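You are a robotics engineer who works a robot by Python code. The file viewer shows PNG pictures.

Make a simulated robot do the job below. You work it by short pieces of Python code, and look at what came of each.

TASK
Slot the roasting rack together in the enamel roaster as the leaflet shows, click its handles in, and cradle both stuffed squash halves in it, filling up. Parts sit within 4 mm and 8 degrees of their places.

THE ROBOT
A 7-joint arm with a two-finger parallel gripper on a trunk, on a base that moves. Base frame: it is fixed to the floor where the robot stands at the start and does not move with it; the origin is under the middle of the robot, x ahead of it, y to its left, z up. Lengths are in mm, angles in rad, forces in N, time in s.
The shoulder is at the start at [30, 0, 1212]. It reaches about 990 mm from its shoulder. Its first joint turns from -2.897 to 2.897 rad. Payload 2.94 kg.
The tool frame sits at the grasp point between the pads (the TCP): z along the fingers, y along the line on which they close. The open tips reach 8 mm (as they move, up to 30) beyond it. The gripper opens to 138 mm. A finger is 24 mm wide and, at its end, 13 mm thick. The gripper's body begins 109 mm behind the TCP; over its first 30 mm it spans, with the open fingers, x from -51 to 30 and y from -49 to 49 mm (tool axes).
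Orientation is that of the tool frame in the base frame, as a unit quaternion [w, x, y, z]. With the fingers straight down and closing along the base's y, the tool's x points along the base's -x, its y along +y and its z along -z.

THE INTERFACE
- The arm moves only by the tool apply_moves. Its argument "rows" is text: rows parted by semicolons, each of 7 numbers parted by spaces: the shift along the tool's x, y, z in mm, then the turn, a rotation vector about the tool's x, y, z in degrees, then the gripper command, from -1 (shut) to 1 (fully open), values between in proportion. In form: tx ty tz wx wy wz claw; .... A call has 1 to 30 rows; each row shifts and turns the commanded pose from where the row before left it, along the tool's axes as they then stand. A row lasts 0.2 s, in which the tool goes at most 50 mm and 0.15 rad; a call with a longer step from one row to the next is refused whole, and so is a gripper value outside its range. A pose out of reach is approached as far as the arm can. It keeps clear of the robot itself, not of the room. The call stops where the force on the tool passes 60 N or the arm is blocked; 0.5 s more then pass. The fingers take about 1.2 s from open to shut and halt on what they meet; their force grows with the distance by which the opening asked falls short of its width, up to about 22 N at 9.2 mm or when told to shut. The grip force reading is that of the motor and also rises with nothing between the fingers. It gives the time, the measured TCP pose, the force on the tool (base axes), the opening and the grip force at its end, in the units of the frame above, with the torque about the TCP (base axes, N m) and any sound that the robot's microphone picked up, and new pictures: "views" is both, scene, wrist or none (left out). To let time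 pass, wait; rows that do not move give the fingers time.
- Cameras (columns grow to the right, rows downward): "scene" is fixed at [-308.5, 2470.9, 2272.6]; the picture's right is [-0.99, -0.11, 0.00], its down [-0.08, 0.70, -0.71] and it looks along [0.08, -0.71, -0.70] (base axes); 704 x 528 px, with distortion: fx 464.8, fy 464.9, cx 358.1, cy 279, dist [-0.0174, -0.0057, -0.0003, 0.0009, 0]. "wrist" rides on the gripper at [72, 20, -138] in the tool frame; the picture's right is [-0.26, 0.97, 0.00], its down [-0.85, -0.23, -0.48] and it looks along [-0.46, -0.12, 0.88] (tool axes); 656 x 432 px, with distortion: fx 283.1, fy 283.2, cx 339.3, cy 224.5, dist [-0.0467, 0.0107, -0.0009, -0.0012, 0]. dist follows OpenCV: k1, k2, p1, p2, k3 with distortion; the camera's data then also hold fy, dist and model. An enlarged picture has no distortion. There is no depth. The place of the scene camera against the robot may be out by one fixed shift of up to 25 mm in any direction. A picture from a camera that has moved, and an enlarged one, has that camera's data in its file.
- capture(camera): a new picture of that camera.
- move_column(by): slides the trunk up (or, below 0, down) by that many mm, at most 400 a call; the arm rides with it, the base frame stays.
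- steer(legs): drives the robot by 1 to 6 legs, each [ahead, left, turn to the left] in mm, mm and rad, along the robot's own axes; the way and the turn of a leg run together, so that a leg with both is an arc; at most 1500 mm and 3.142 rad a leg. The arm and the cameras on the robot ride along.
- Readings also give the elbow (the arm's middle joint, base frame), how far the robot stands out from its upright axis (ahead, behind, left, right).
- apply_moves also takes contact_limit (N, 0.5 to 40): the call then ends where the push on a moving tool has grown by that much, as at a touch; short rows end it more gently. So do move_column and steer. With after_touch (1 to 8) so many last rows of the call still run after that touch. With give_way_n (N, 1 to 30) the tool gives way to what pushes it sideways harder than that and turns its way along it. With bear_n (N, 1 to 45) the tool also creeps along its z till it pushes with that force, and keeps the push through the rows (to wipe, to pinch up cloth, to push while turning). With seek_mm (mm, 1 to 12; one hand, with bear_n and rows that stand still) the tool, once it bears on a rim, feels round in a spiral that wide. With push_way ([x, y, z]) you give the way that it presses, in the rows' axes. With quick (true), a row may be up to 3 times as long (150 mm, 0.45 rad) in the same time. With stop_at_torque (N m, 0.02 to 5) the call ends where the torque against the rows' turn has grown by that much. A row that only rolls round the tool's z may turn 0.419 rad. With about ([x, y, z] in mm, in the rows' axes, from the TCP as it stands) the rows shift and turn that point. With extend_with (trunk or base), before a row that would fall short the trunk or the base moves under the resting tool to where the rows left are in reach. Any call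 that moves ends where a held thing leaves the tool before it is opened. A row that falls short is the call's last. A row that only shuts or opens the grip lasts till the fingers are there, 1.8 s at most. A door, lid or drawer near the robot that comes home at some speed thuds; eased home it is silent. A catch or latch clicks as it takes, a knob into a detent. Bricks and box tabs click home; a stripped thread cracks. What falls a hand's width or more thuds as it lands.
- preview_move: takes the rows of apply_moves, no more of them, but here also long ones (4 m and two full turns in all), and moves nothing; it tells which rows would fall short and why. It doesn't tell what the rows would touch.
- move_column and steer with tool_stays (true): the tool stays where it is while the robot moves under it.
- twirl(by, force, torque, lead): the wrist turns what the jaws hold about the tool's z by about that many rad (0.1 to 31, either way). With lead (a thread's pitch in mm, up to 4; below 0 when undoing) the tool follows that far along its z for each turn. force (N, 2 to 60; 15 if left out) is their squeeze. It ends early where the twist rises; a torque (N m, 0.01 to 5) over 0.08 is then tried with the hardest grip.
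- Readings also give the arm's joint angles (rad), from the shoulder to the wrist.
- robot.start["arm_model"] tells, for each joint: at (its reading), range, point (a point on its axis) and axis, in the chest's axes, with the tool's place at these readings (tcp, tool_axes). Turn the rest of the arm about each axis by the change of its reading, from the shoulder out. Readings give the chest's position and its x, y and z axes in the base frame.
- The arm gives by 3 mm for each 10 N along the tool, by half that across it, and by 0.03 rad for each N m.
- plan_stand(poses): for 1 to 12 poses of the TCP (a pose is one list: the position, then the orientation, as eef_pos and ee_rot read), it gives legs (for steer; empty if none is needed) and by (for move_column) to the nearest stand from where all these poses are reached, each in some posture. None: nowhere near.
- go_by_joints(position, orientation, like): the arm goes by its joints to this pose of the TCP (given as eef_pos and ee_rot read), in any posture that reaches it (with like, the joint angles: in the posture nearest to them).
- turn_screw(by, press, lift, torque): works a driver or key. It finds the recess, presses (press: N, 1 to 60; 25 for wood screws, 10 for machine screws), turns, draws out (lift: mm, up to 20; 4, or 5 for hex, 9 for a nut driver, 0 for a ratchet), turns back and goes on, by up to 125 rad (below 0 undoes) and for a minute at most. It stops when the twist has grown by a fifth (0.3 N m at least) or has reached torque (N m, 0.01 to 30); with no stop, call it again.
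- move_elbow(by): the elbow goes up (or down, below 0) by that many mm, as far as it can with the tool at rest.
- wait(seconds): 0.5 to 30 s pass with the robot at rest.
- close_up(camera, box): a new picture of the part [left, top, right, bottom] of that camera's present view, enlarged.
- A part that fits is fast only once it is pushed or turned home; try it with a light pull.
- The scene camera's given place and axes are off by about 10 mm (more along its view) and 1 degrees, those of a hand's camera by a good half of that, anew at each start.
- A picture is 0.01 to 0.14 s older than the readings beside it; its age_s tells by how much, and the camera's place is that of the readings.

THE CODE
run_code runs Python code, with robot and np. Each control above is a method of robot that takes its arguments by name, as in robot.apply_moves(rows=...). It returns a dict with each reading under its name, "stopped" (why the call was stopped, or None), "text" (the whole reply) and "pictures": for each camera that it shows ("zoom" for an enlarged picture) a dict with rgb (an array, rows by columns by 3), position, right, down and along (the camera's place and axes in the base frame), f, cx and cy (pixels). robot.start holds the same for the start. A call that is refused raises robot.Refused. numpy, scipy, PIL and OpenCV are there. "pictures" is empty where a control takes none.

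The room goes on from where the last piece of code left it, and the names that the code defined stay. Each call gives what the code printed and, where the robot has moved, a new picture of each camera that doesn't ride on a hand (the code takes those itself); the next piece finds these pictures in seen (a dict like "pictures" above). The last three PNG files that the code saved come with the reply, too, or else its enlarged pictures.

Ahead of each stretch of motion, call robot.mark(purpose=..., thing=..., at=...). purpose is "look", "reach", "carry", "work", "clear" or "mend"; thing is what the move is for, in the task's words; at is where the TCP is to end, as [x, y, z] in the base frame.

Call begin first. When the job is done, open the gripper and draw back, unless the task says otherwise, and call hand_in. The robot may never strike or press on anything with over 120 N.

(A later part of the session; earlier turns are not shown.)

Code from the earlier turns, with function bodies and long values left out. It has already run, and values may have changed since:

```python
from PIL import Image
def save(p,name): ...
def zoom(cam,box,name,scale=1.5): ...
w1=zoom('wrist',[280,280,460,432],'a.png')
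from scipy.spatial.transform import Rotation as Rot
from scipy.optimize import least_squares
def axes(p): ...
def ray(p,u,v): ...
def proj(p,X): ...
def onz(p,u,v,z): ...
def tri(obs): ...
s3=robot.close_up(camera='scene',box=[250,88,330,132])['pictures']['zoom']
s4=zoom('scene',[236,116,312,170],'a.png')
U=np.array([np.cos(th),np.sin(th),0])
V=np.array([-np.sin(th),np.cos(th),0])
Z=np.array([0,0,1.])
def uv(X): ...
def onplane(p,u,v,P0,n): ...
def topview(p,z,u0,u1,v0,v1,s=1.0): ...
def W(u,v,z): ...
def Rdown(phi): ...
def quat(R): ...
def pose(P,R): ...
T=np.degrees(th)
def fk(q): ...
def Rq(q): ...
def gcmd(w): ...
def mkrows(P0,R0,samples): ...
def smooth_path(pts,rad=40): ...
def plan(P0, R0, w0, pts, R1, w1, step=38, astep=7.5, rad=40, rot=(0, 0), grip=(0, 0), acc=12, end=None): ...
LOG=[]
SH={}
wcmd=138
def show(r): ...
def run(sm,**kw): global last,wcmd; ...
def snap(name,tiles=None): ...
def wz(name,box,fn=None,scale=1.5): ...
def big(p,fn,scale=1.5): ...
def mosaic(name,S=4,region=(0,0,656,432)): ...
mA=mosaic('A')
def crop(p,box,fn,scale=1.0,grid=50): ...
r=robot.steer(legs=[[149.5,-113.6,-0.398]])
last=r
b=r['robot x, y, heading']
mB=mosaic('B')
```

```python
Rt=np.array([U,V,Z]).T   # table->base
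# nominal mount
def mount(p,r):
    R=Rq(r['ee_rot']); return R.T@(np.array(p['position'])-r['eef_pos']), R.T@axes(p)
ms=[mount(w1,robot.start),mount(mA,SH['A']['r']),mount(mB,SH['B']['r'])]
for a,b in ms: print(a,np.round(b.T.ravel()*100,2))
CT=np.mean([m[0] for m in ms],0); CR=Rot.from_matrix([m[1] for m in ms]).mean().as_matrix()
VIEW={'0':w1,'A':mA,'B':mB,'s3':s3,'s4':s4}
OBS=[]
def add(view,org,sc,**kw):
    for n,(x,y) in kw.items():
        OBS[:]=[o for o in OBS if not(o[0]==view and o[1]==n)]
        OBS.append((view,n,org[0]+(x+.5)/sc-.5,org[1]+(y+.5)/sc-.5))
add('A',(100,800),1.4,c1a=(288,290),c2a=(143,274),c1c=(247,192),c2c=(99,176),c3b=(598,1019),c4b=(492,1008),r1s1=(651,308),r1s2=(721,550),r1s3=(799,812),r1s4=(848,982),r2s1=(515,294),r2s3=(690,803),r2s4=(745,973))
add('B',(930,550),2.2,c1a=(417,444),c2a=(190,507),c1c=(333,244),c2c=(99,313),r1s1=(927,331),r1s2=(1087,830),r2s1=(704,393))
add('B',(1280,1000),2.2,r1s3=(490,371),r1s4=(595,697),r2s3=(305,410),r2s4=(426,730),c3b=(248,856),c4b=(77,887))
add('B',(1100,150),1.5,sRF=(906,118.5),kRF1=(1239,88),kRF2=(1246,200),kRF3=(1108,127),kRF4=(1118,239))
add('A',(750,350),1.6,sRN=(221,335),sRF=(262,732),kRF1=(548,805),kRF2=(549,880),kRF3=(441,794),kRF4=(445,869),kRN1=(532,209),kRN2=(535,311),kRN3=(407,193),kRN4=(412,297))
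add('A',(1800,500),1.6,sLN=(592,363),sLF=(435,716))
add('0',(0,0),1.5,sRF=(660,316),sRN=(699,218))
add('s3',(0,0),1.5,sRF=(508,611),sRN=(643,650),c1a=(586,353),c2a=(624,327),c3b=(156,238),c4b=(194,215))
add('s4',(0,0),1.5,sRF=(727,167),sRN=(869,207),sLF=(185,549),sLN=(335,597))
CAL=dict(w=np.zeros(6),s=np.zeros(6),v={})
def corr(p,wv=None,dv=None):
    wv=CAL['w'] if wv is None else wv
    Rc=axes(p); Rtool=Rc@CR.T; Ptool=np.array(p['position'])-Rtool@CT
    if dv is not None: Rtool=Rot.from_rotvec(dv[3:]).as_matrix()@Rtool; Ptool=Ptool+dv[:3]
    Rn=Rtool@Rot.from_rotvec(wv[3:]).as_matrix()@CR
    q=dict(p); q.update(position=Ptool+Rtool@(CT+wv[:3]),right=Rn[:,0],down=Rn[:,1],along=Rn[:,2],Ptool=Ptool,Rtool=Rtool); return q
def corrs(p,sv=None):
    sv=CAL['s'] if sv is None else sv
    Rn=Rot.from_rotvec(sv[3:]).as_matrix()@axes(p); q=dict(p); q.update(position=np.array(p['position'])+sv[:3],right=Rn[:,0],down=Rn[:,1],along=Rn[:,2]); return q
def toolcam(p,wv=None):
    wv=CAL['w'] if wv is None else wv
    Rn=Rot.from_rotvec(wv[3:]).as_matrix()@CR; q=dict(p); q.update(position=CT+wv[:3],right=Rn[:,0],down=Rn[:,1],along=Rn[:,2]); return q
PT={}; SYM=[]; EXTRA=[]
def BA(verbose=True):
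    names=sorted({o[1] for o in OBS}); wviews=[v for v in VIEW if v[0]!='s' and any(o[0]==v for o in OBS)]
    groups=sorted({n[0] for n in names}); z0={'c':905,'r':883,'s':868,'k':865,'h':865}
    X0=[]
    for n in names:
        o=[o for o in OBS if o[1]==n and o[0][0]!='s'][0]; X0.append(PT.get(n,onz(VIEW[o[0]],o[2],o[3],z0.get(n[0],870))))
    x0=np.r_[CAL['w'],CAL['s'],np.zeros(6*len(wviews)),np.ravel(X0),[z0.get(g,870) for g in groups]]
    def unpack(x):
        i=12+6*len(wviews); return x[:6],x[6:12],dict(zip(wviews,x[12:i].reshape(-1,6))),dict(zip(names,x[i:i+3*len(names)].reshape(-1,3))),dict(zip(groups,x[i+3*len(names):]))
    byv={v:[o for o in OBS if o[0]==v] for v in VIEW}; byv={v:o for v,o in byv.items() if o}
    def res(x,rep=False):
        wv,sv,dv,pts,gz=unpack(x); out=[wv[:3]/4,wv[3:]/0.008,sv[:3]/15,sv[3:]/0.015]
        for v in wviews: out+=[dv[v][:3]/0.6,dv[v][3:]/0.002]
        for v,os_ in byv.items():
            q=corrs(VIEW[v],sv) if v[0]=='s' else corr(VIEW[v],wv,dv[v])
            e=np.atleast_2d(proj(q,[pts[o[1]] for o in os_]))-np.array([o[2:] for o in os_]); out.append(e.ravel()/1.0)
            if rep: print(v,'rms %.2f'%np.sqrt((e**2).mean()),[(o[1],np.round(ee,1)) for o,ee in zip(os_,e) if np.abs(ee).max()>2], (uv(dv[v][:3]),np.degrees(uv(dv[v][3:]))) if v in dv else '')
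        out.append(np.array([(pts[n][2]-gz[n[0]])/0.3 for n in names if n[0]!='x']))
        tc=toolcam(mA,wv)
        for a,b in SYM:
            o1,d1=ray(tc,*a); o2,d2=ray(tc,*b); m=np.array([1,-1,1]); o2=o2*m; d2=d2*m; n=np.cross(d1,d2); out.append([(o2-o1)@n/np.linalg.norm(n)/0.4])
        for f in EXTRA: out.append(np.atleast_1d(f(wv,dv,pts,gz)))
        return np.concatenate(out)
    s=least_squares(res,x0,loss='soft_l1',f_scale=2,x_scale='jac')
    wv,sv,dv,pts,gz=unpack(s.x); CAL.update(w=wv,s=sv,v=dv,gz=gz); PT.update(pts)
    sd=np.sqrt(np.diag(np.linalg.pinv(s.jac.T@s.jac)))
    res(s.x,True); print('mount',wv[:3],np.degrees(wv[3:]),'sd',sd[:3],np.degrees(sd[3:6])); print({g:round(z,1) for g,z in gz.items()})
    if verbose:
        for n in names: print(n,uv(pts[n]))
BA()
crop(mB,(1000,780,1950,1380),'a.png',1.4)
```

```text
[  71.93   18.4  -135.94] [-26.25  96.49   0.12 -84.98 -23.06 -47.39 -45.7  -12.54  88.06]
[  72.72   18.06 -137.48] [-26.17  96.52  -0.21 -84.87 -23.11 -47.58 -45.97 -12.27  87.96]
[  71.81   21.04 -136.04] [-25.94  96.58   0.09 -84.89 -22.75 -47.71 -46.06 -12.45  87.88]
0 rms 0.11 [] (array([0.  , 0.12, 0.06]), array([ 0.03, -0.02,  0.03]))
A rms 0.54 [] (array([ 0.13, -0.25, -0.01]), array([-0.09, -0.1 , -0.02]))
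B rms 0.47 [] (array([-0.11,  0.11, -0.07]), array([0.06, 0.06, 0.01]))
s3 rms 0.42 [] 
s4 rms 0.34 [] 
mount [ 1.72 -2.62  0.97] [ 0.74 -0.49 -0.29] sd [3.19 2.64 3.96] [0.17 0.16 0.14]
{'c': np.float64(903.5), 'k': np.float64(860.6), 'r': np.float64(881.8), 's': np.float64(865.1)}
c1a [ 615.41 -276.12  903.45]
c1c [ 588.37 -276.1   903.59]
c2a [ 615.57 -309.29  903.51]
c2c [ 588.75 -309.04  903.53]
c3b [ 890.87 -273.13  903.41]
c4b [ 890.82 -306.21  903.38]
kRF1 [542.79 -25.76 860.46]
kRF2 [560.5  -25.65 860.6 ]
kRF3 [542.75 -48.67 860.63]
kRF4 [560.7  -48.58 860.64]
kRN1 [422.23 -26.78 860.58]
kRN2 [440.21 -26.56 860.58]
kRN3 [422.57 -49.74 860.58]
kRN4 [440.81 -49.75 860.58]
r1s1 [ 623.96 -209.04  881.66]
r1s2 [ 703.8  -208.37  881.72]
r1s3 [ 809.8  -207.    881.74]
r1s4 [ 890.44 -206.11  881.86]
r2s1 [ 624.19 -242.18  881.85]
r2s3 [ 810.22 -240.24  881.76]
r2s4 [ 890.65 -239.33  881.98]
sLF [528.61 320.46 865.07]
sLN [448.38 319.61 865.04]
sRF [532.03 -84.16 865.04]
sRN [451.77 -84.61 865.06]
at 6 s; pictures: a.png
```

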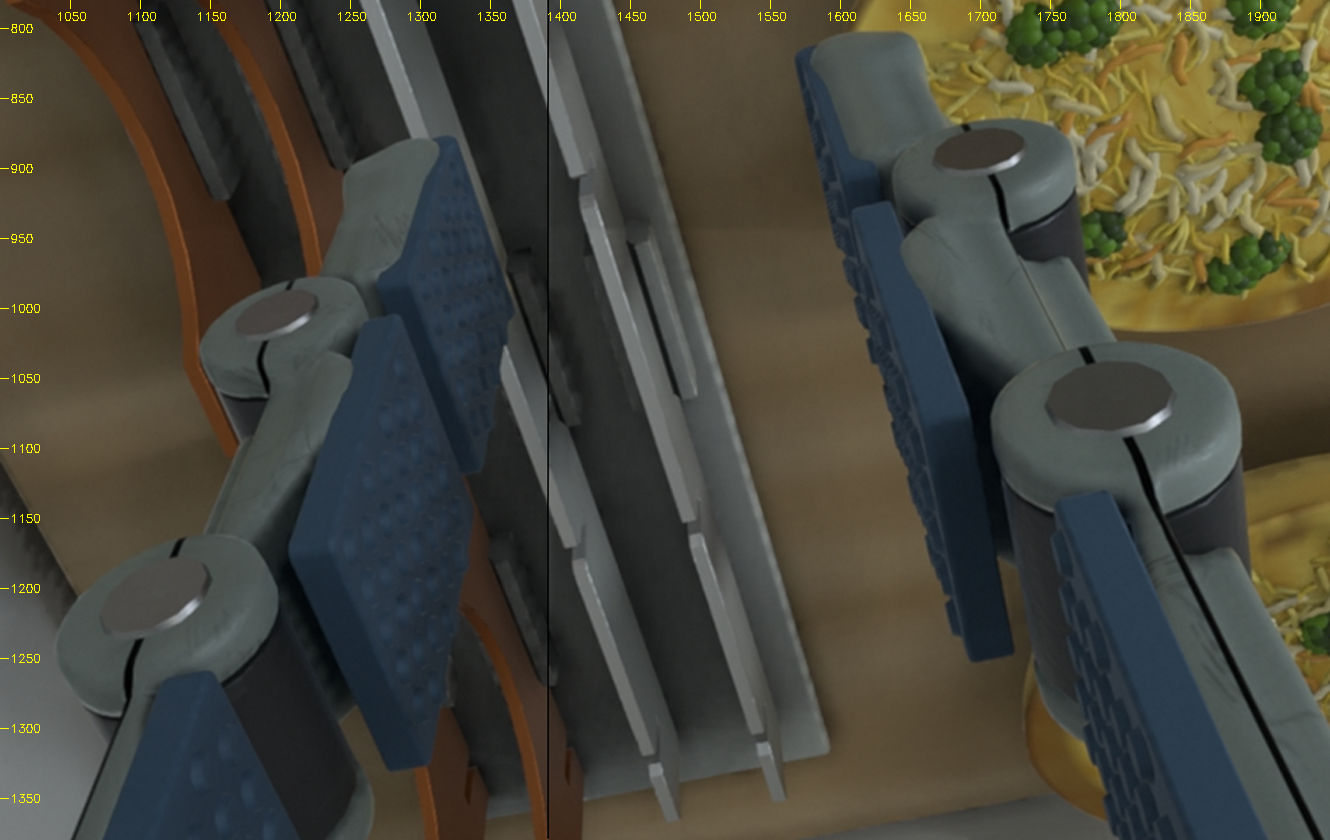

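```python
def cpx(org,sc,a): return (org[0]+(a[0]+.5)/sc-.5,org[1]+(a[1]+.5)/sc-.5)
prs=[((276,312),(979,149)),((155,596),(1109,396)),((453,138),(797,52)),((400,315),(853,209)),((212,673),(1058,499)),((428,767),(970,661)),((388,770),(1013,654))]
prs=[(cpx((1000,780),1.4,a),cpx((1000,780),1.4,b)) for a,b in prs]
SYM[:]=prs[:2]+prs[3:5]+prs[6:]
BA(False)
def symtri(a,b):
    tc=toolcam(mA); o1,d1=ray(tc,*a); o2,d2=ray(tc,*b); m=np.array([1,-1,1]); o2=o2*m; d2=d2*m
    t=np.linalg.lstsq(np.c_[d1,-d2],o2-o1,rcond=None)[0]; return (o1+t[0]*d1+o2+t[1]*d2)/2, np.linalg.norm(o1+t[0]*d1-o2-t[1]*d2)
Xh=np.array([1.,0,0])
for a,b in prs: print(*symtri(a,b), onplane(toolcam(mA),*a,[12,0,0],Xh), onplane(toolcam(mA),*b,[12,0,0],Xh))
for a in [(345,175),(200,350),(57,640),(912,36),(1075,165),(1242,420)]: print(onplane(toolcam(mA),*cpx((1000,780),1.4,a),[12,0,0],Xh))
for n in ['r1s1','r1s4','r2s1','sRN','sLN']: print(n,uv(PT[n]))
```

```text
0 rms 0.13 [] (array([-0.02,  0.15,  0.05]), array([ 0.04, -0.01,  0.05]))
A rms 0.54 [] (array([ 0.14, -0.27,  0.02]), array([-0.11, -0.11, -0.02]))
B rms 0.47 [] (array([-0.1 ,  0.09, -0.09]), array([0.05, 0.06, 0.02]))
s3 rms 0.41 [] 
s4 rms 0.35 [] 
mount [ 1.47 -3.24  1.  ] [ 0.7  -0.49 -0.25] sd [3.13 2.55 3.97] [0.16 0.16 0.12]
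{'c': np.float64(903.4), 'k': np.float64(860.6), 'r': np.float64(881.7), 's': np.float64(865.0)}
[ 16.53 -29.45 -21.39] 0.01820947951324431 [ 12.   -33.04 -12.36] [ 12.    30.52 -12.32]
[ 16.62 -30.24 -57.1 ] 0.0668776634786303 [ 12.   -33.96 -50.81] [ 12.    31.41 -50.69]
[ 15.23 -17.64  10.52] 0.21980795607806503 [ 12.   -19.43  18.29] [12.   17.73 18.92]
[ 14.82 -18.85 -23.45] 0.18355170468107607 [ 12.   -20.47 -18.28] [ 12.    18.99 -17.87]
[ 14.74 -25.59 -63.25] 0.24065660743750616 [ 12.   -27.45 -60.09] [ 12.    26.05 -59.69]
[ -5.01 -19.36 -53.92] 0.2518369499825871 [ 12.   -11.7  -71.71] [ 12.    18.62 -71.42]
[ -4.8  -22.26 -53.97] 0.12523711710573066 [ 12.   -14.09 -71.36] [ 12.   20.9 -71.5]
[ 12.   -31.06  15.36]
[ 12.   -39.4  -16.29]
[ 12.   -40.4  -53.46]
[12.   29.2  15.78]
[ 12.    36.99 -19.02]
[ 12.    38.   -55.83]
r1s1 [ 624.19 -209.54  881.61]
r1s4 [ 890.65 -206.77  881.81]
r2s1 [ 624.39 -242.67  881.8 ]
sRN [452.1  -85.01 865.05]
sLN [448.99 319.22 865.04]
at 6 s; pictures: none, as the robot has not moved
```

```python
def cur(): return np.array(last['eef_pos'],float),Rq(last['ee_rot'])
def go(pts,R1,w=None,purpose=None,thing=None,hold=0,kw={},**pk):
    P0,R0=cur(); w=wcmd if w is None else w
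    sm=plan(P0,R0,wcmd,pts,R1,w,**pk); sm+= [sm[-1]]*hold
    pv=robot.preview_move(rows='; '.join(mkrows(P0,R0,sm)))['text']
    if 'every row is in reach' not in pv: print('NOT RUN:',pv); return None
    if purpose: robot.mark(purpose=purpose,thing=thing,at=[float(v) for v in pts[-1]])
    print(len(sm),'rows to',uv(pts[-1])); return run(sm,**kw)
def info(name):
    p=SH[name]['full']; r=SH[name]['r']; a,b=mount(p,r); q=corr(p)
    Pf,Rf,_=fk(r['joint angles']); C=np.array(r['chest axes']).T; Pf=C@Pf+r['chest position']; Rf=C@Rf
    for n,P,R in [('read',np.array(r['eef_pos']),Rq(r['ee_rot'])),('cam',q['Ptool'],q['Rtool']),('fk',Pf,Rf)]:
        print(n,uv(P),'head %.2f'%(np.degrees(np.arctan2(-R[1,0],-R[0,0]))-T),np.degrees(uv(R[:,2])[:2]))
info('A');info('B')
r=go([W(751,-208.5,990),W(751,-208.5,935)],Rdown(T+0.6),18,'reach','first rack rail',rad=50)
mC=mosaic('C',region=(164,0,492,432)); info('C'); crop(mC,(720,40,2070,1850),'a.png',0.7,100)
```

```text
read [ 448.66   91.97 1087.9 ] head 22.47 [-0.12 -0.3 ]
cam [ 448.56   90.98 1088.92] head 22.44 [-0.13 -0.18]
fk [ 449.36   90.51 1088.29] head 22.45 [-0.11 -0.27]
read [ 615.31 -174.79 1089.1 ] head -0.48 [-0.22 -0.04]
cam [ 615.9  -172.96 1088.77] head -0.37 [-0.14 -0.12]
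fk [ 616.29 -173.   1087.75] head -0.39 [-0.1  -0.19]
9 rows to [ 751.  -208.5  935. ]
t 8.5 stop None | uvz [ 753.15 -207.85  933.3 ] head 0.69 tiltUV [ 0.02 -0.11] | F [ 0.12 -1.58  0.  ] M [-0.   -0.02  0.02] w 18.2 gf 0.0
    joint angles: [-0.202, 0.969, -0.656, 1.48, 0.677, 0.93, -0.672]
    joints allow a turn about the tool's z of: [3.84, -3.316]
read [ 753.15 -207.85  933.3 ] head 0.69 [ 0.02 -0.11]
cam [ 751.59 -207.33  934.34] head 0.43 [-0.14 -0.03]
fk [ 753.03 -207.35  933.87] head 0.60 [-0.13 -0.02]
at 8 s; pictures: scene, a.png
```

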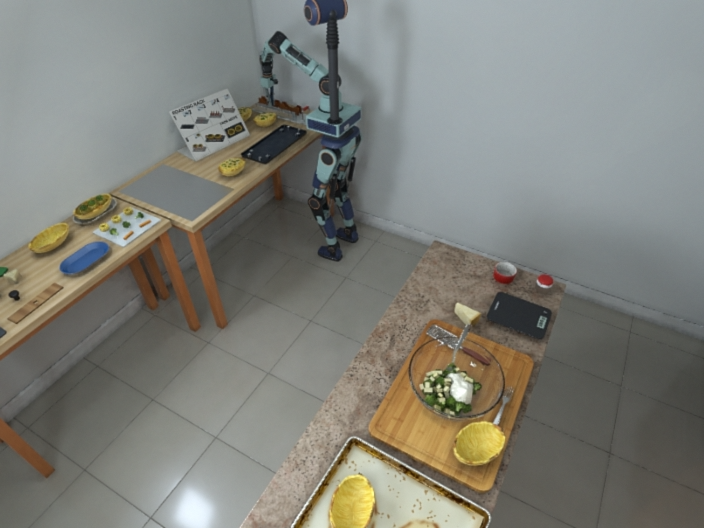

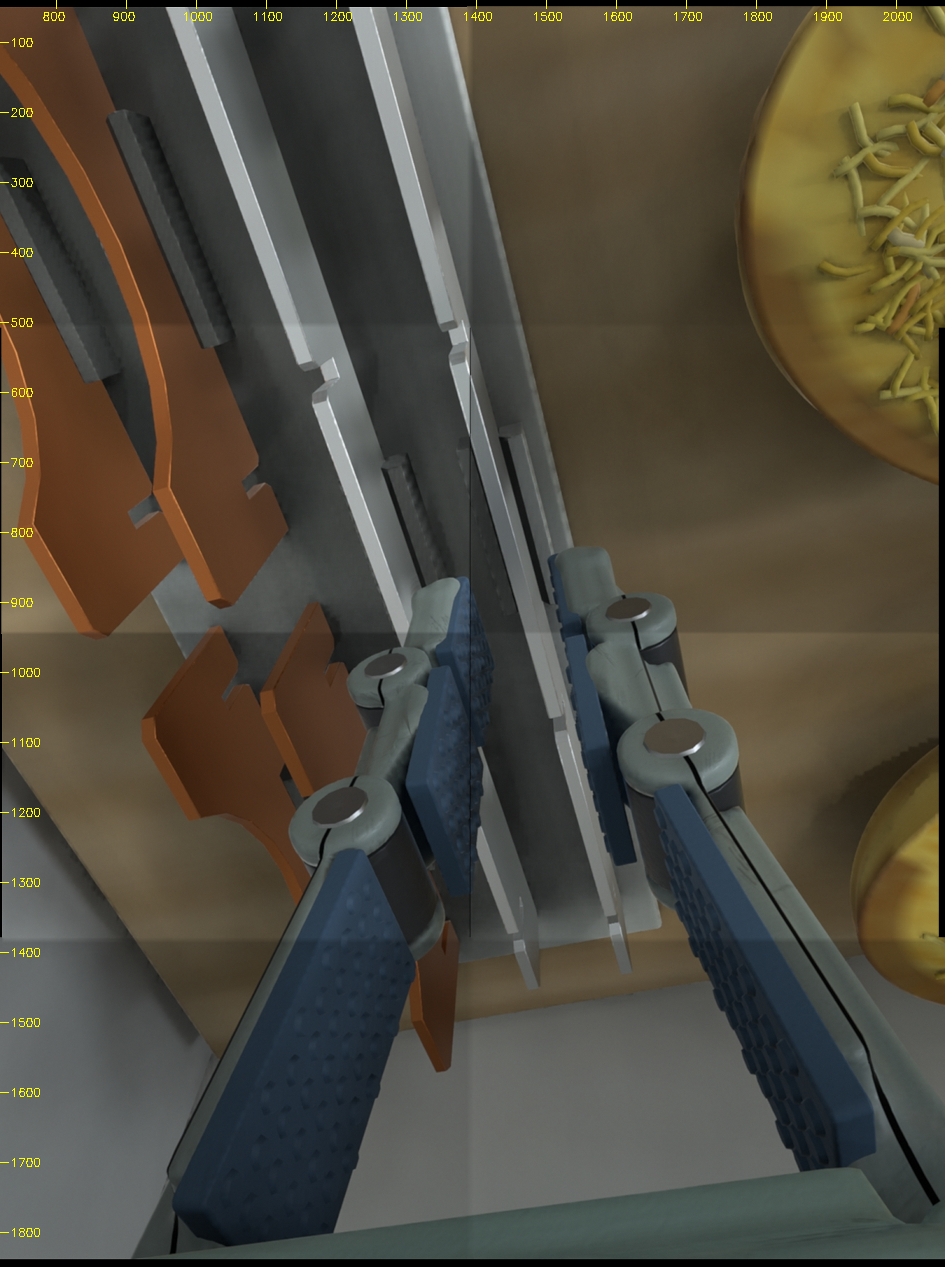

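```python
crop(mC,(720,450,1480,1000),'a.png',1.8)
crop(mC,(1100,780,1820,1330),'b.png',1.8)
crop(mC,(1250,1300,1720,1620),'c.png',2)
```

```text
at 8 s; pictures: a.png, b.png, c.png
```

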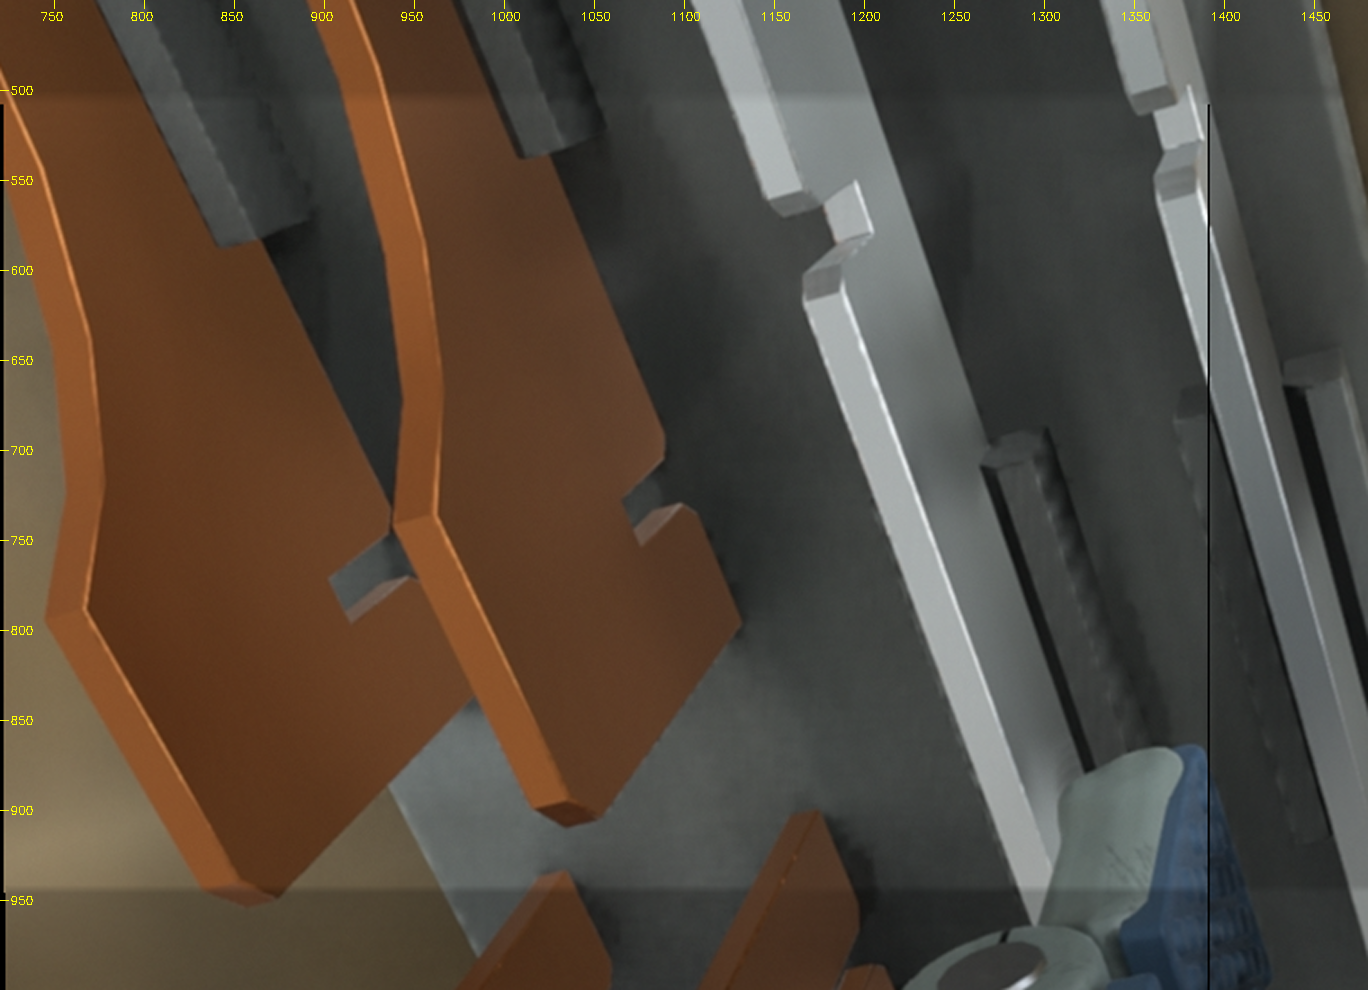

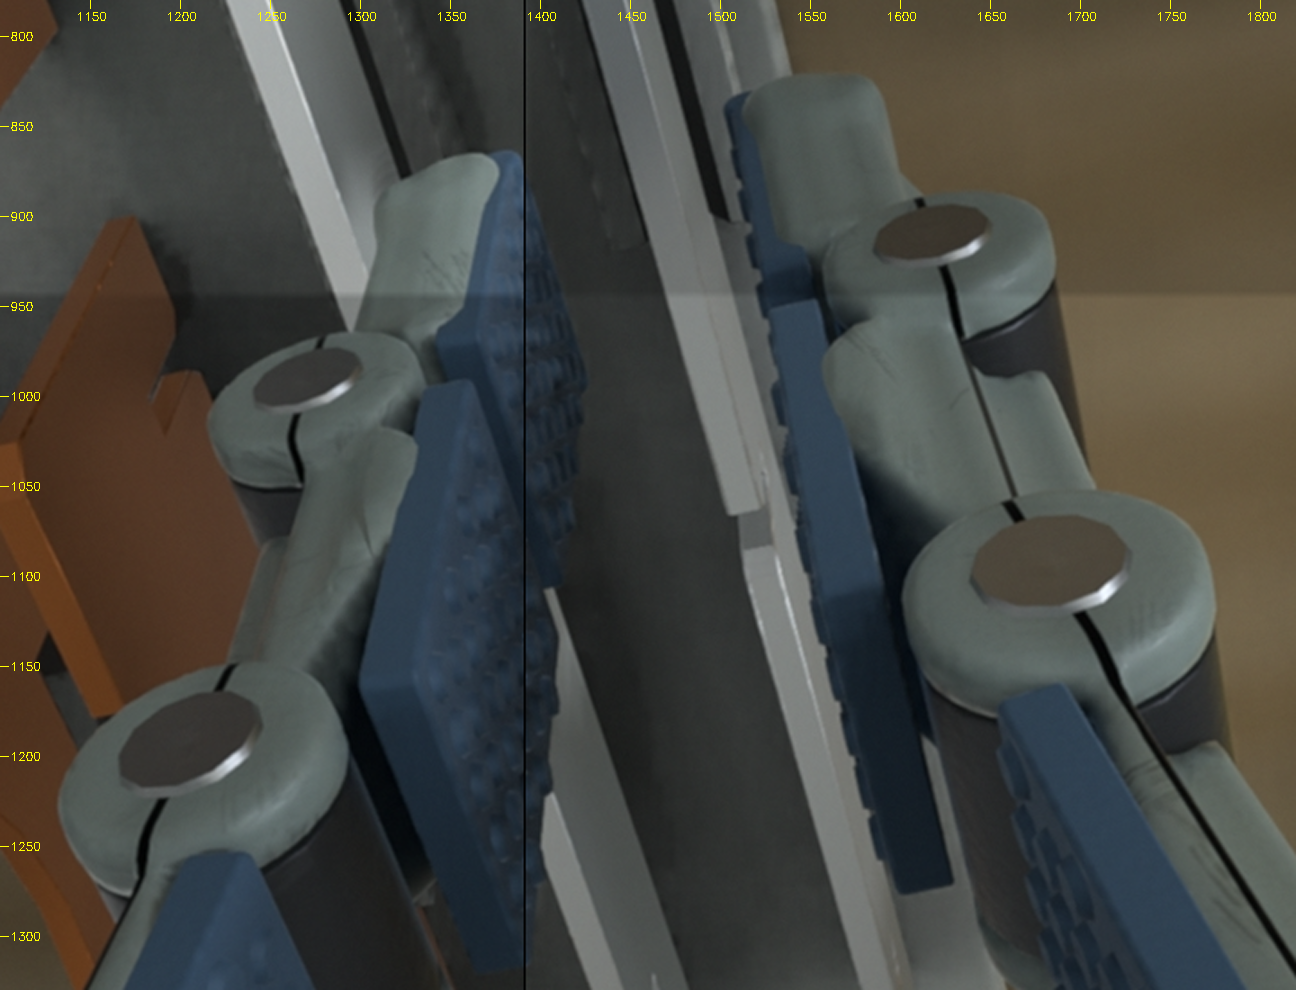

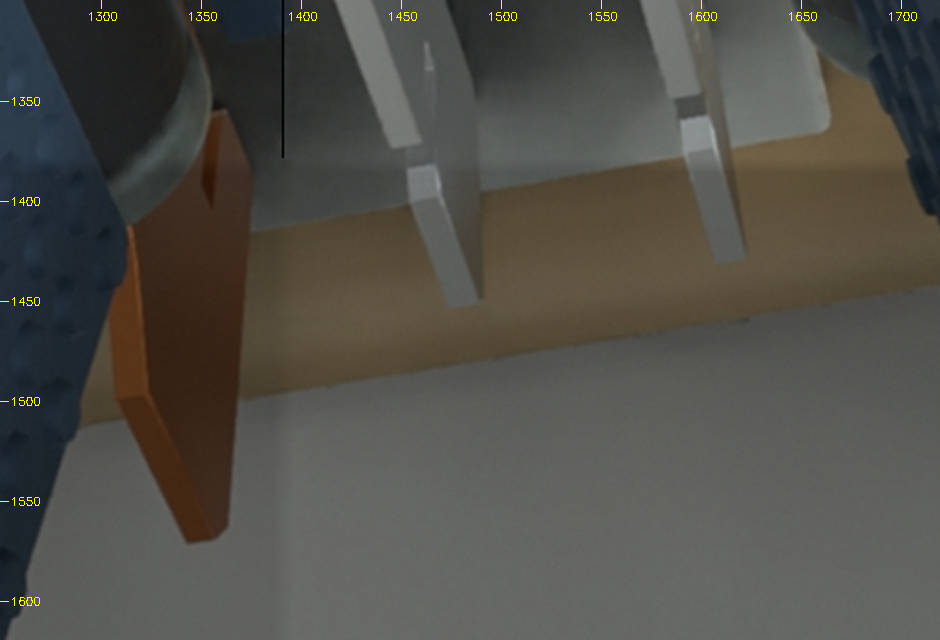

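```python
VIEW['C']=mC
add('C',(720,450),1.8,r1s2=(1197,194),r2s2=(842,295),c1b=(437,515),c2b=(86,608))
add('C',(1100,780),1.8,r1s3=(778,571))
add('C',(1250,1300),2,r1s4=(715,148),r2s4=(439,196),c3b=(148,393))
add('A',(100,800),1.4,c1b=(416,590),c2b=(289,577),r2s2=(600,541))
prsC=[((307,378),(932,233)),((190,740),(1051,563)),((517,152),(726,98)),((469,381),(771,309)),((249,853),(1001,704))]
prsC=[(cpx((1100,780),1.8,a),cpx((1100,780),1.8,b)) for a,b in prsC]
SYM[:]=prs[:2]+prs[3:5]+prs[6:]+prsC[:2]+prsC[3:]
def symtri(a,b,wv=None):
    tc=toolcam(mA,wv); o1,d1=ray(tc,*a); o2,d2=ray(tc,*b); m=np.array([1,-1,1]); o2=o2*m; d2=d2*m
    t=np.linalg.lstsq(np.c_[d1,-d2],o2-o1,rcond=None)[0]; return (o1+t[0]*d1+o2+t[1]*d2)/2
EXTRA[:]=[lambda wv,dv,pts,gz:(symtri(*prsC[0],wv)[1]-symtri(*prs[0],wv)[1]-10.4)/0.25,
 lambda wv,dv,pts,gz:(symtri(*prs[3],wv)[0]+symtri(*prs[6],wv)[0])/2/1.0]
BA()
print('cam in tool',CT+CAL['w'][:3])
for a,b in prs+prsC: print(symtri(a,b))
def cv(name): return corr(VIEW[name],None,CAL['v'].get(name))
q=cv('C'); zr=CAL['gz']['r']
for a in [(1197,194),(1159,203),(1168,85),(1130,96),(842,295),(805,303),(802,190),(765,201)]: print(uv(onz(q,*cpx((720,450),1.8,a),zr)))
print('tool',uv(q['Ptool']))
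```

```text
0 rms 0.18 [] (array([-0.01,  0.18,  0.08]), array([ 0.04, -0.02,  0.05]))
A rms 0.58 [] (array([ 0.31, -0.21,  0.  ]), array([-0.07, -0.13, -0.04]))
B rms 0.63 [] (array([-0.56, -0.12, -0.1 ]), array([ 0.02,  0.06, -0.03]))
s3 rms 0.38 [] 
s4 rms 0.36 [] 
C rms 0.33 [] (array([0.24, 0.11, 0.  ]), array([-0.02,  0.02,  0.09]))
mount [ 4.15 -1.48  1.  ] [ 0.7  -0.55 -0.29] sd [1.84 0.45 3.96] [0.13 0.13 0.1 ]
{'c': np.float64(903.8), 'k': np.float64(861.3), 'r': np.float64(882.6), 's': np.float64(865.6)}
c1a [ 612.73 -275.05  903.77]
c1b [ 706.74 -273.84  903.74]
c1c [ 585.71 -274.99  903.91]
c2a [ 612.87 -308.17  903.82]
c2b [ 706.87 -306.82  903.7 ]
c2c [ 586.07 -307.89  903.83]
c3b [ 887.85 -272.45  903.71]
c4b [ 888.11 -305.47  903.69]
kRF1 [540.36 -25.01 861.19]
kRF2 [558.04 -24.91 861.32]
kRF3 [540.31 -47.87 861.35]
kRF4 [558.22 -47.79 861.36]
kRN1 [419.98 -25.97 861.3 ]
kRN2 [437.92 -25.76 861.3 ]
kRN3 [420.31 -48.86 861.3 ]
kRN4 [438.51 -48.89 861.3 ]
r1s1 [ 621.2  -207.91  882.44]
r1s2 [ 700.72 -207.13  882.6 ]
r1s3 [ 806.85 -206.07  882.54]
r1s4 [ 887.77 -205.33  882.66]
r2s1 [ 621.4  -240.95  882.61]
r2s2 [ 701.19 -240.08  882.7 ]
r2s3 [ 807.15 -239.2   882.56]
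r2s4 [ 887.92 -238.54  882.77]
sLF [526.47 320.87 865.67]
sLN [446.28 320.   865.64]
sRF [529.58 -83.28 865.64]
sRN [449.44 -83.73 865.62]
cam in tool [  76.3    17.68 -135.49]
[ 12.64 -32.76  -8.62]
[ 12.76 -33.65 -48.33]
[ 11.17 -19.62  26.84]
[ 10.74 -20.97 -10.92]
[ 10.67 -28.48 -55.16]
[-11.39 -21.57 -44.74]
[-11.15 -24.79 -44.79]
[ 12.68 -22.5   -9.81]
[ 12.62 -23.49 -49.09]
[11.05 -9.28 26.66]
[ 11.11 -10.76 -12.59]
[ 10.88 -19.33 -57.13]
[ 700.69 -207.08  882.61]
[ 700.59 -210.5   882.61]
[ 691.61 -207.11  882.61]
[ 691.64 -210.49  882.61]
[ 701.13 -240.18  882.61]
[ 700.97 -243.64  882.61]
[ 691.89 -240.44  882.61]
[ 691.95 -243.92  882.61]
tool [ 751.83 -207.22  934.34]
at 8 s; pictures: none, as the robot has not moved
```

```python
def cur():
    q=corr(robot.capture(camera='wrist')['pictures']['wrist']); return q['Ptool'],q['Rtool']
def pr(P,R,n='cam'): print(n,uv(P),'head %.2f'%(np.degrees(np.arctan2(-R[1,0],-R[0,0]))-T),np.degrees(uv(R[:,2])[:2]))
def run(sm,P0=None,R0=None,**kw):
    global last,wcmd
    if P0 is None: P0,R0=cur()
    r=robot.apply_moves(rows='; '.join(mkrows(P0,R0,sm)),**kw); last=r; wcmd=sm[-1][2]; LOG.append(r); show(r); pr(*cur()); return r
def raw(rows,w=None,**kw):
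    global last,wcmd
    w=wcmd if w is None else w
    r=robot.apply_moves(rows='; '.join(' '.join('%.3f'%v for v in (list(x)+[0]*6)[:6])+' %.4f'%gcmd(w) for x in rows),**kw); last=r; wcmd=w; LOG.append(r); show(r); pr(*cur()); return r
def go(pts,R1,w=None,purpose=None,thing=None,hold=0,kw={},pre=[],**pk):
    P0,R0=cur(); w=wcmd if w is None else w
    sm=[(P0,R0,x) for x in pre]+plan(P0,R0,pre[-1] if pre else wcmd,pts,R1,w,**pk); sm+= [sm[-1]]*hold
    pv=robot.preview_move(rows='; '.join(mkrows(P0,R0,sm)))['text']
    if 'every row is in reach' not in pv: raise RuntimeError('NOT RUN: '+pv)
    if purpose: robot.mark(purpose=purpose,thing=thing,at=[float(v) for v in pts[-1]])
    print(len(sm),'rows to',uv(pts[-1])); return run(sm,P0,R0,**kw)
r=go([W(749.3,-208.4,891.5)],Rdown(T+0.55),18,'reach','first rack rail',acc=9,end=6)
assert r['stopped'] is None
r=raw([[0]],0)
mD=mosaic('D',region=(246,0,410,432)); crop(mD,(1050,40,1750,1850),'a.png',0.7,100)
crop(mD,(1150,700,1750,1300),'b.png',1.6)
```

```text
5 rows to [ 749.3 -208.4  891.5]
t 9.7 stop None | uvz [ 750.17 -208.24  889.7 ] head 0.69 tiltUV [ 0.02 -0.11] | F [ 0.41  0.06 -0.3 ] M [-0.01 -0.01  0.  ] w 18.2 gf 0.1
    joint angles: [-0.173, 1.033, -0.607, 1.484, 0.707, 0.855, -0.695]
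    joints allow a turn about the tool's z of: [3.84, -3.316]
cam [ 748.78 -208.09  891.56] head 0.55 [-0.18  0.08]
t 10.5 stop None | uvz [ 749.52 -208.51  890.5 ] head 0.55 tiltUV [0.43 0.2 ] | F [0.32 0.02 0.9 ] M [-0.01 -0.03 -0.02] w 3.8 gf 20.0
    mean force: [-0.27, 0.47, 1.0]
    joint angles: [-0.168, 1.025, -0.602, 1.494, 0.712, 0.845, -0.705]
    joints allow a turn about the tool's z of: [3.84, -3.316]
cam [ 748.95 -207.7   890.19] head 0.64 [0.38 0.31]
at 11 s; pictures: scene, a.png, b.png
```

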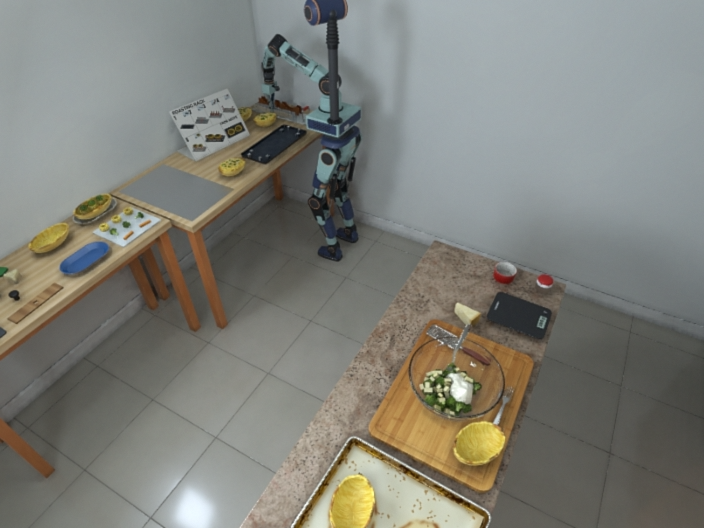

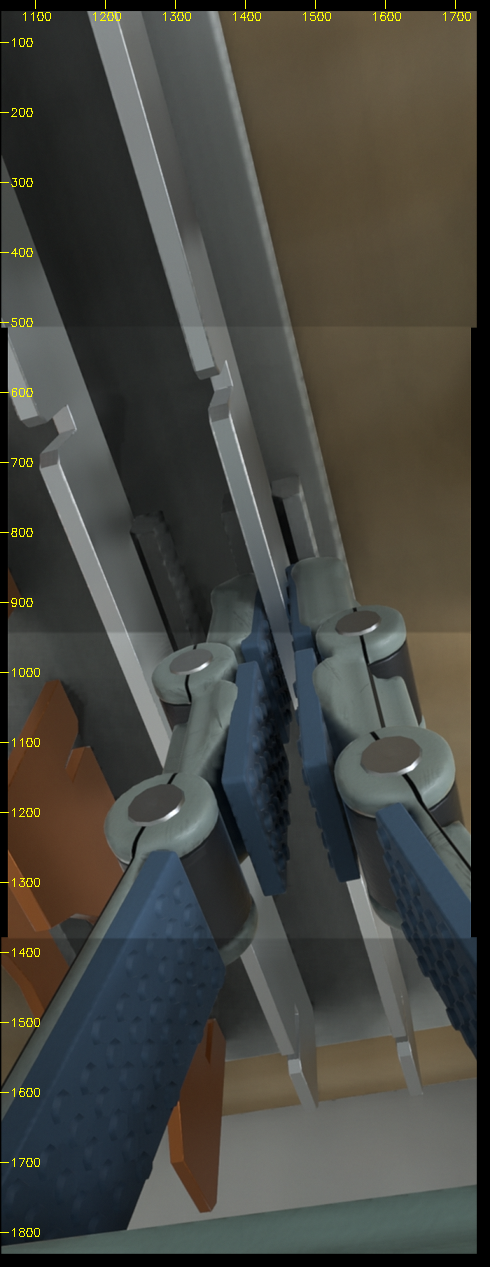

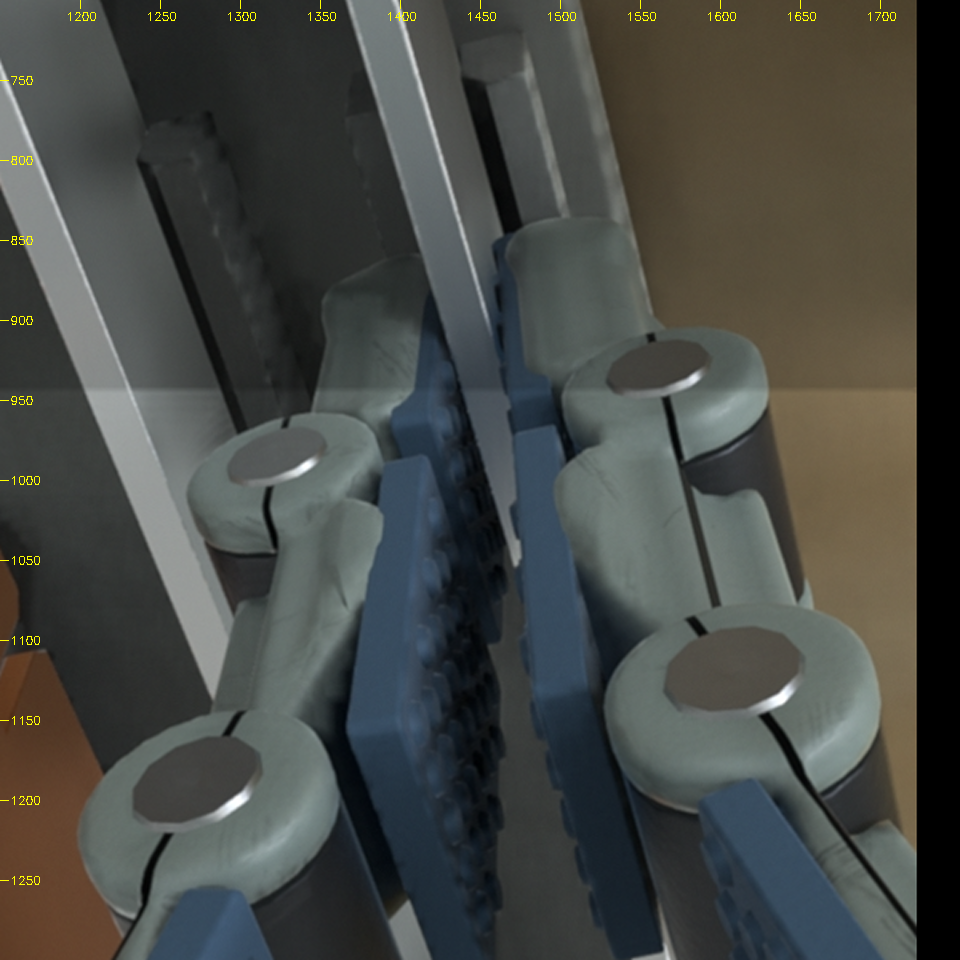

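```python
VIEW['D']=mD
def Rz(deg): return Rot.from_rotvec([0,0,np.radians(deg)]).as_matrix()
def H(P,R): M=np.eye(4); M[:3,:3]=R; M[:3,3]=P; return M
def Hc(name): q=cv(name); return H(q['Ptool'],q['Rtool'])
# part frames: x along the part, z up, origin at top middle
Hrail=H(W(749.3,-208.2,882.6),Rz(T+0.6))
G=np.linalg.inv(Hc('D'))@Hrail; print(G[:3,3],np.degrees(Rot.from_matrix(G[:3,:3]@np.diag([-1,1,-1])).as_rotvec()))
RC=W(488.0,118.5,0); RA=T+0.45
def RP(a,b,z): return RC+Rz(RA)@np.array([a,b,0])+z*Z
Ht=H(RP(60,0,861.3+36+12),Rz(RA-90))@np.linalg.inv(G); pr(Ht[:3,3],Ht[:3,:3],'target')
P0,R0=cur(); Pt=Ht[:3,3]
r=go([P0*[1,1,0]+990*Z,Pt*[1,1,0]+990*Z,Pt],Ht[:3,:3],0,'carry','first rack rail',rad=[35,50],rot=(70,40),acc=10,end=8)
mE=mosaic('E'); VIEW['E']=mE; info('E'); big(mE,'a.png',0.5)
sz=zoom('scene',[236,116,312,170],'b.png')
```

```text
[-0.29 -0.54  7.59] [0.3  0.38 0.04]
target [548.5  119.32 916.89] head -89.51 [ 0.31 -0.38]
19 rows to [548.5  119.32 916.89]
t 14.8 stop None | uvz [548.   118.02 915.  ] head -89.22 tiltUV [ 0.26 -0.86] | F [-0.36 -0.69 -0.8 ] M [ 0.01 -0.02  0.  ] w 3.8 gf 20.2
    joint angles: [-1.302, 0.873, -0.942, 2.119, 1.084, 0.761, 1.187]
    joints allow a turn about the tool's z of: [1.92, -6.109]
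cam [549.29 117.39 915.2 ] head -89.22 [ 0.14 -0.81]
read [548.   118.02 915.  ] head -89.22 [ 0.26 -0.86]
cam [549.29 117.39 915.2 ] head -89.22 [ 0.14 -0.81]
fk [548.93 116.97 915.54] head -89.18 [ 0.09 -0.83]
at 15 s; pictures: scene, a.png, b.png
```

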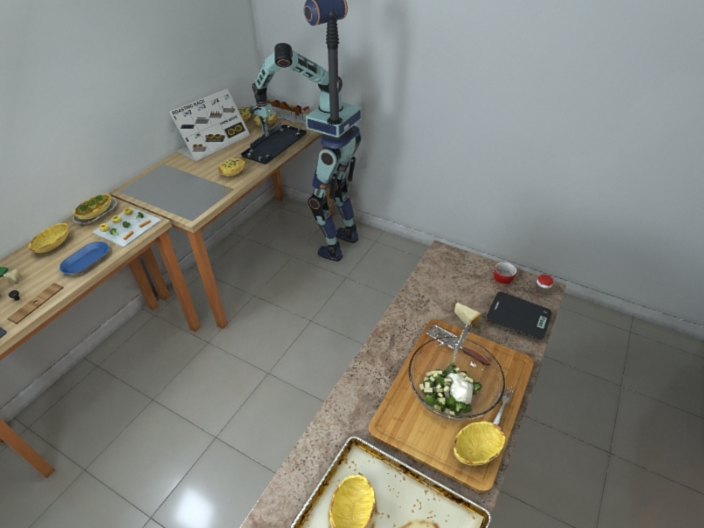

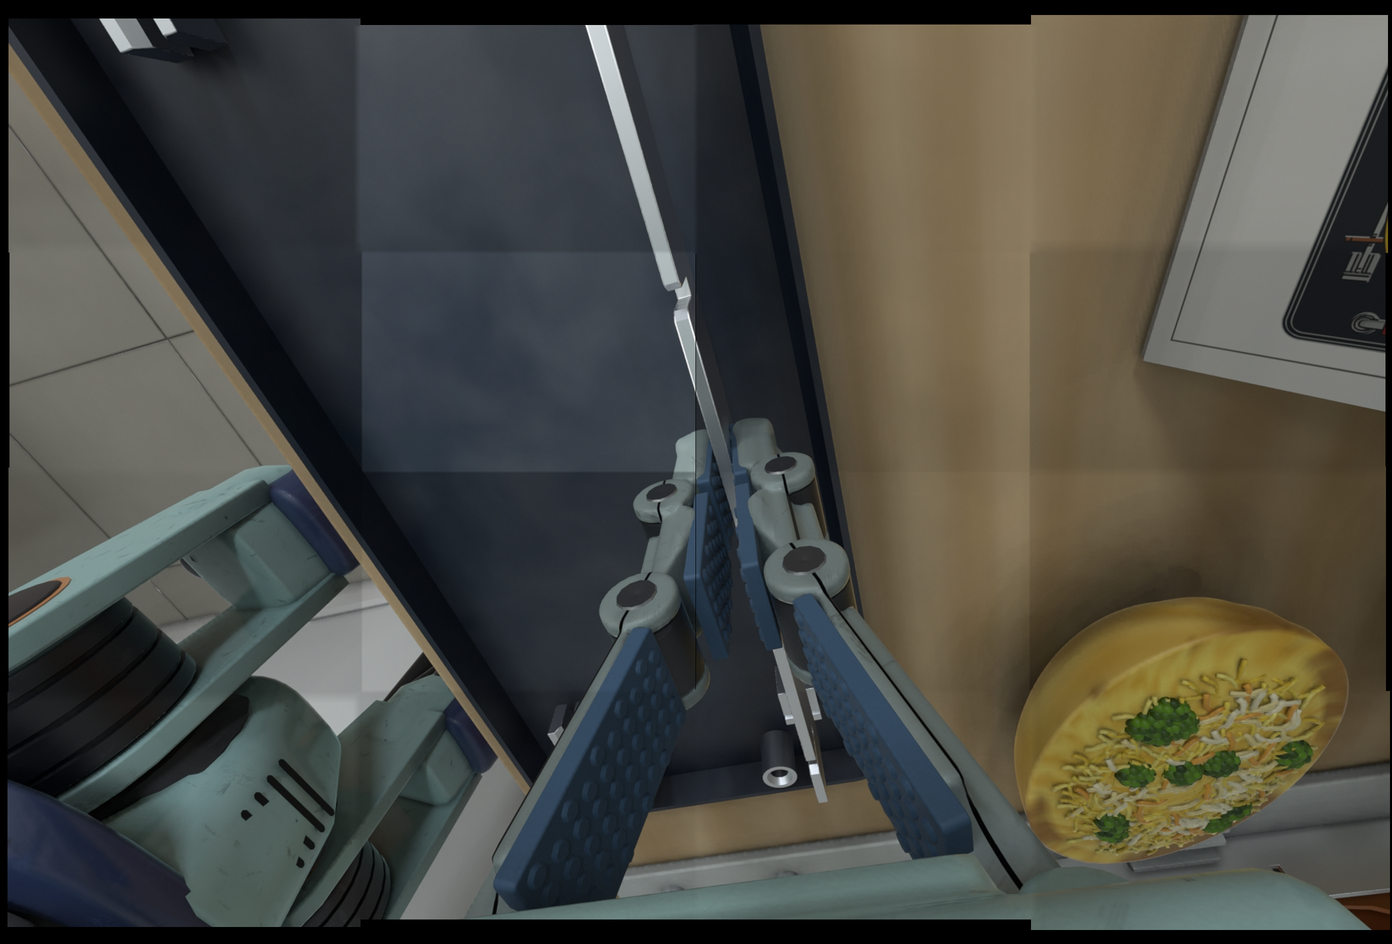

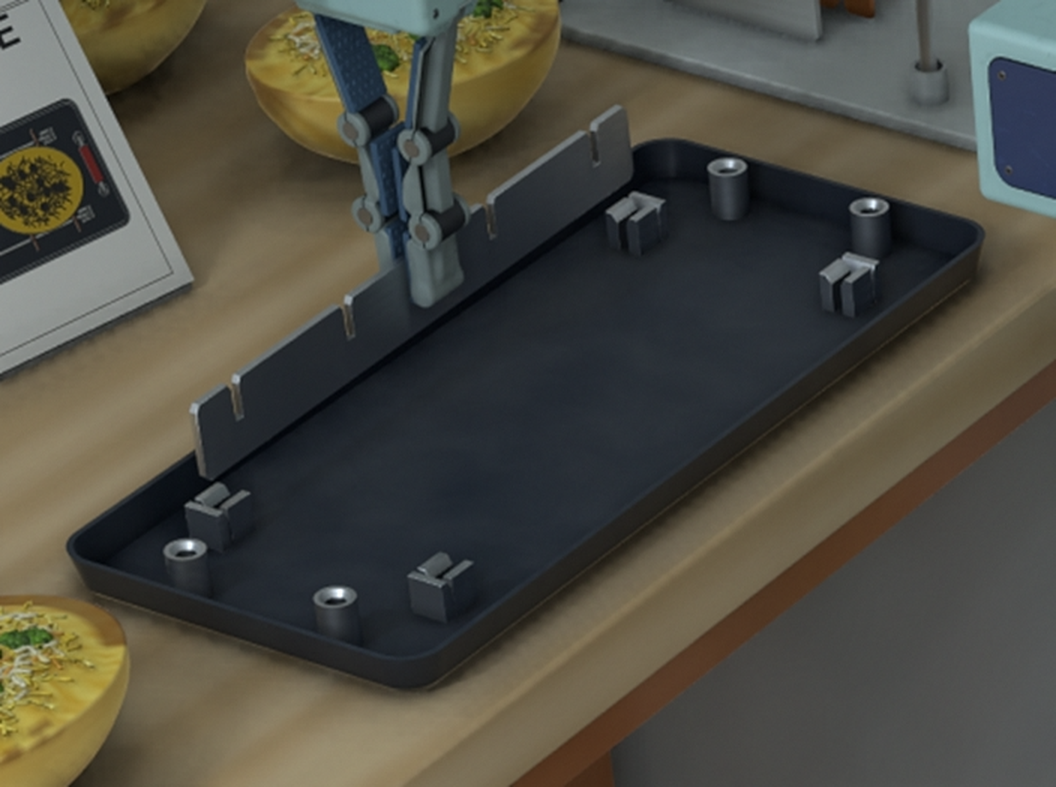

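```python
def multi(items,fn,H_=None):
    ims=[crop(p,b,None,s,g) for p,b,s,g in items]; h=max(i.shape[0] for i in ims); offs=np.r_[0,np.cumsum([i.shape[1] for i in ims])]
    Image.fromarray(np.hstack([np.pad(i,((0,h-i.shape[0]),(0,0),(0,0))) for i in ims])).save(fn)
    def f(x,y):
        j=np.searchsorted(offs,x,side='right')-1; return cpx(items[j][1][:2],items[j][2],(x-offs[j],y))
    return f
fa=multi([(mE,(1480,1340,1700,1640),3,50),(mD,(1480,1340,1700,1640),3,50)],'a.png')
fb=multi([(mE,(180,30,420,160),2.5,50),(mE,(1290,520,1420,680),2.5,50),(mD,(1290,520,1420,680),2.5,50)],'b.png')
fc=multi([(sz,(110,230,250,390),4,50),(sz,(310,50,460,190),4,50)],'c.png')
```

```text
at 15 s; pictures: a.png, b.png, c.png
```

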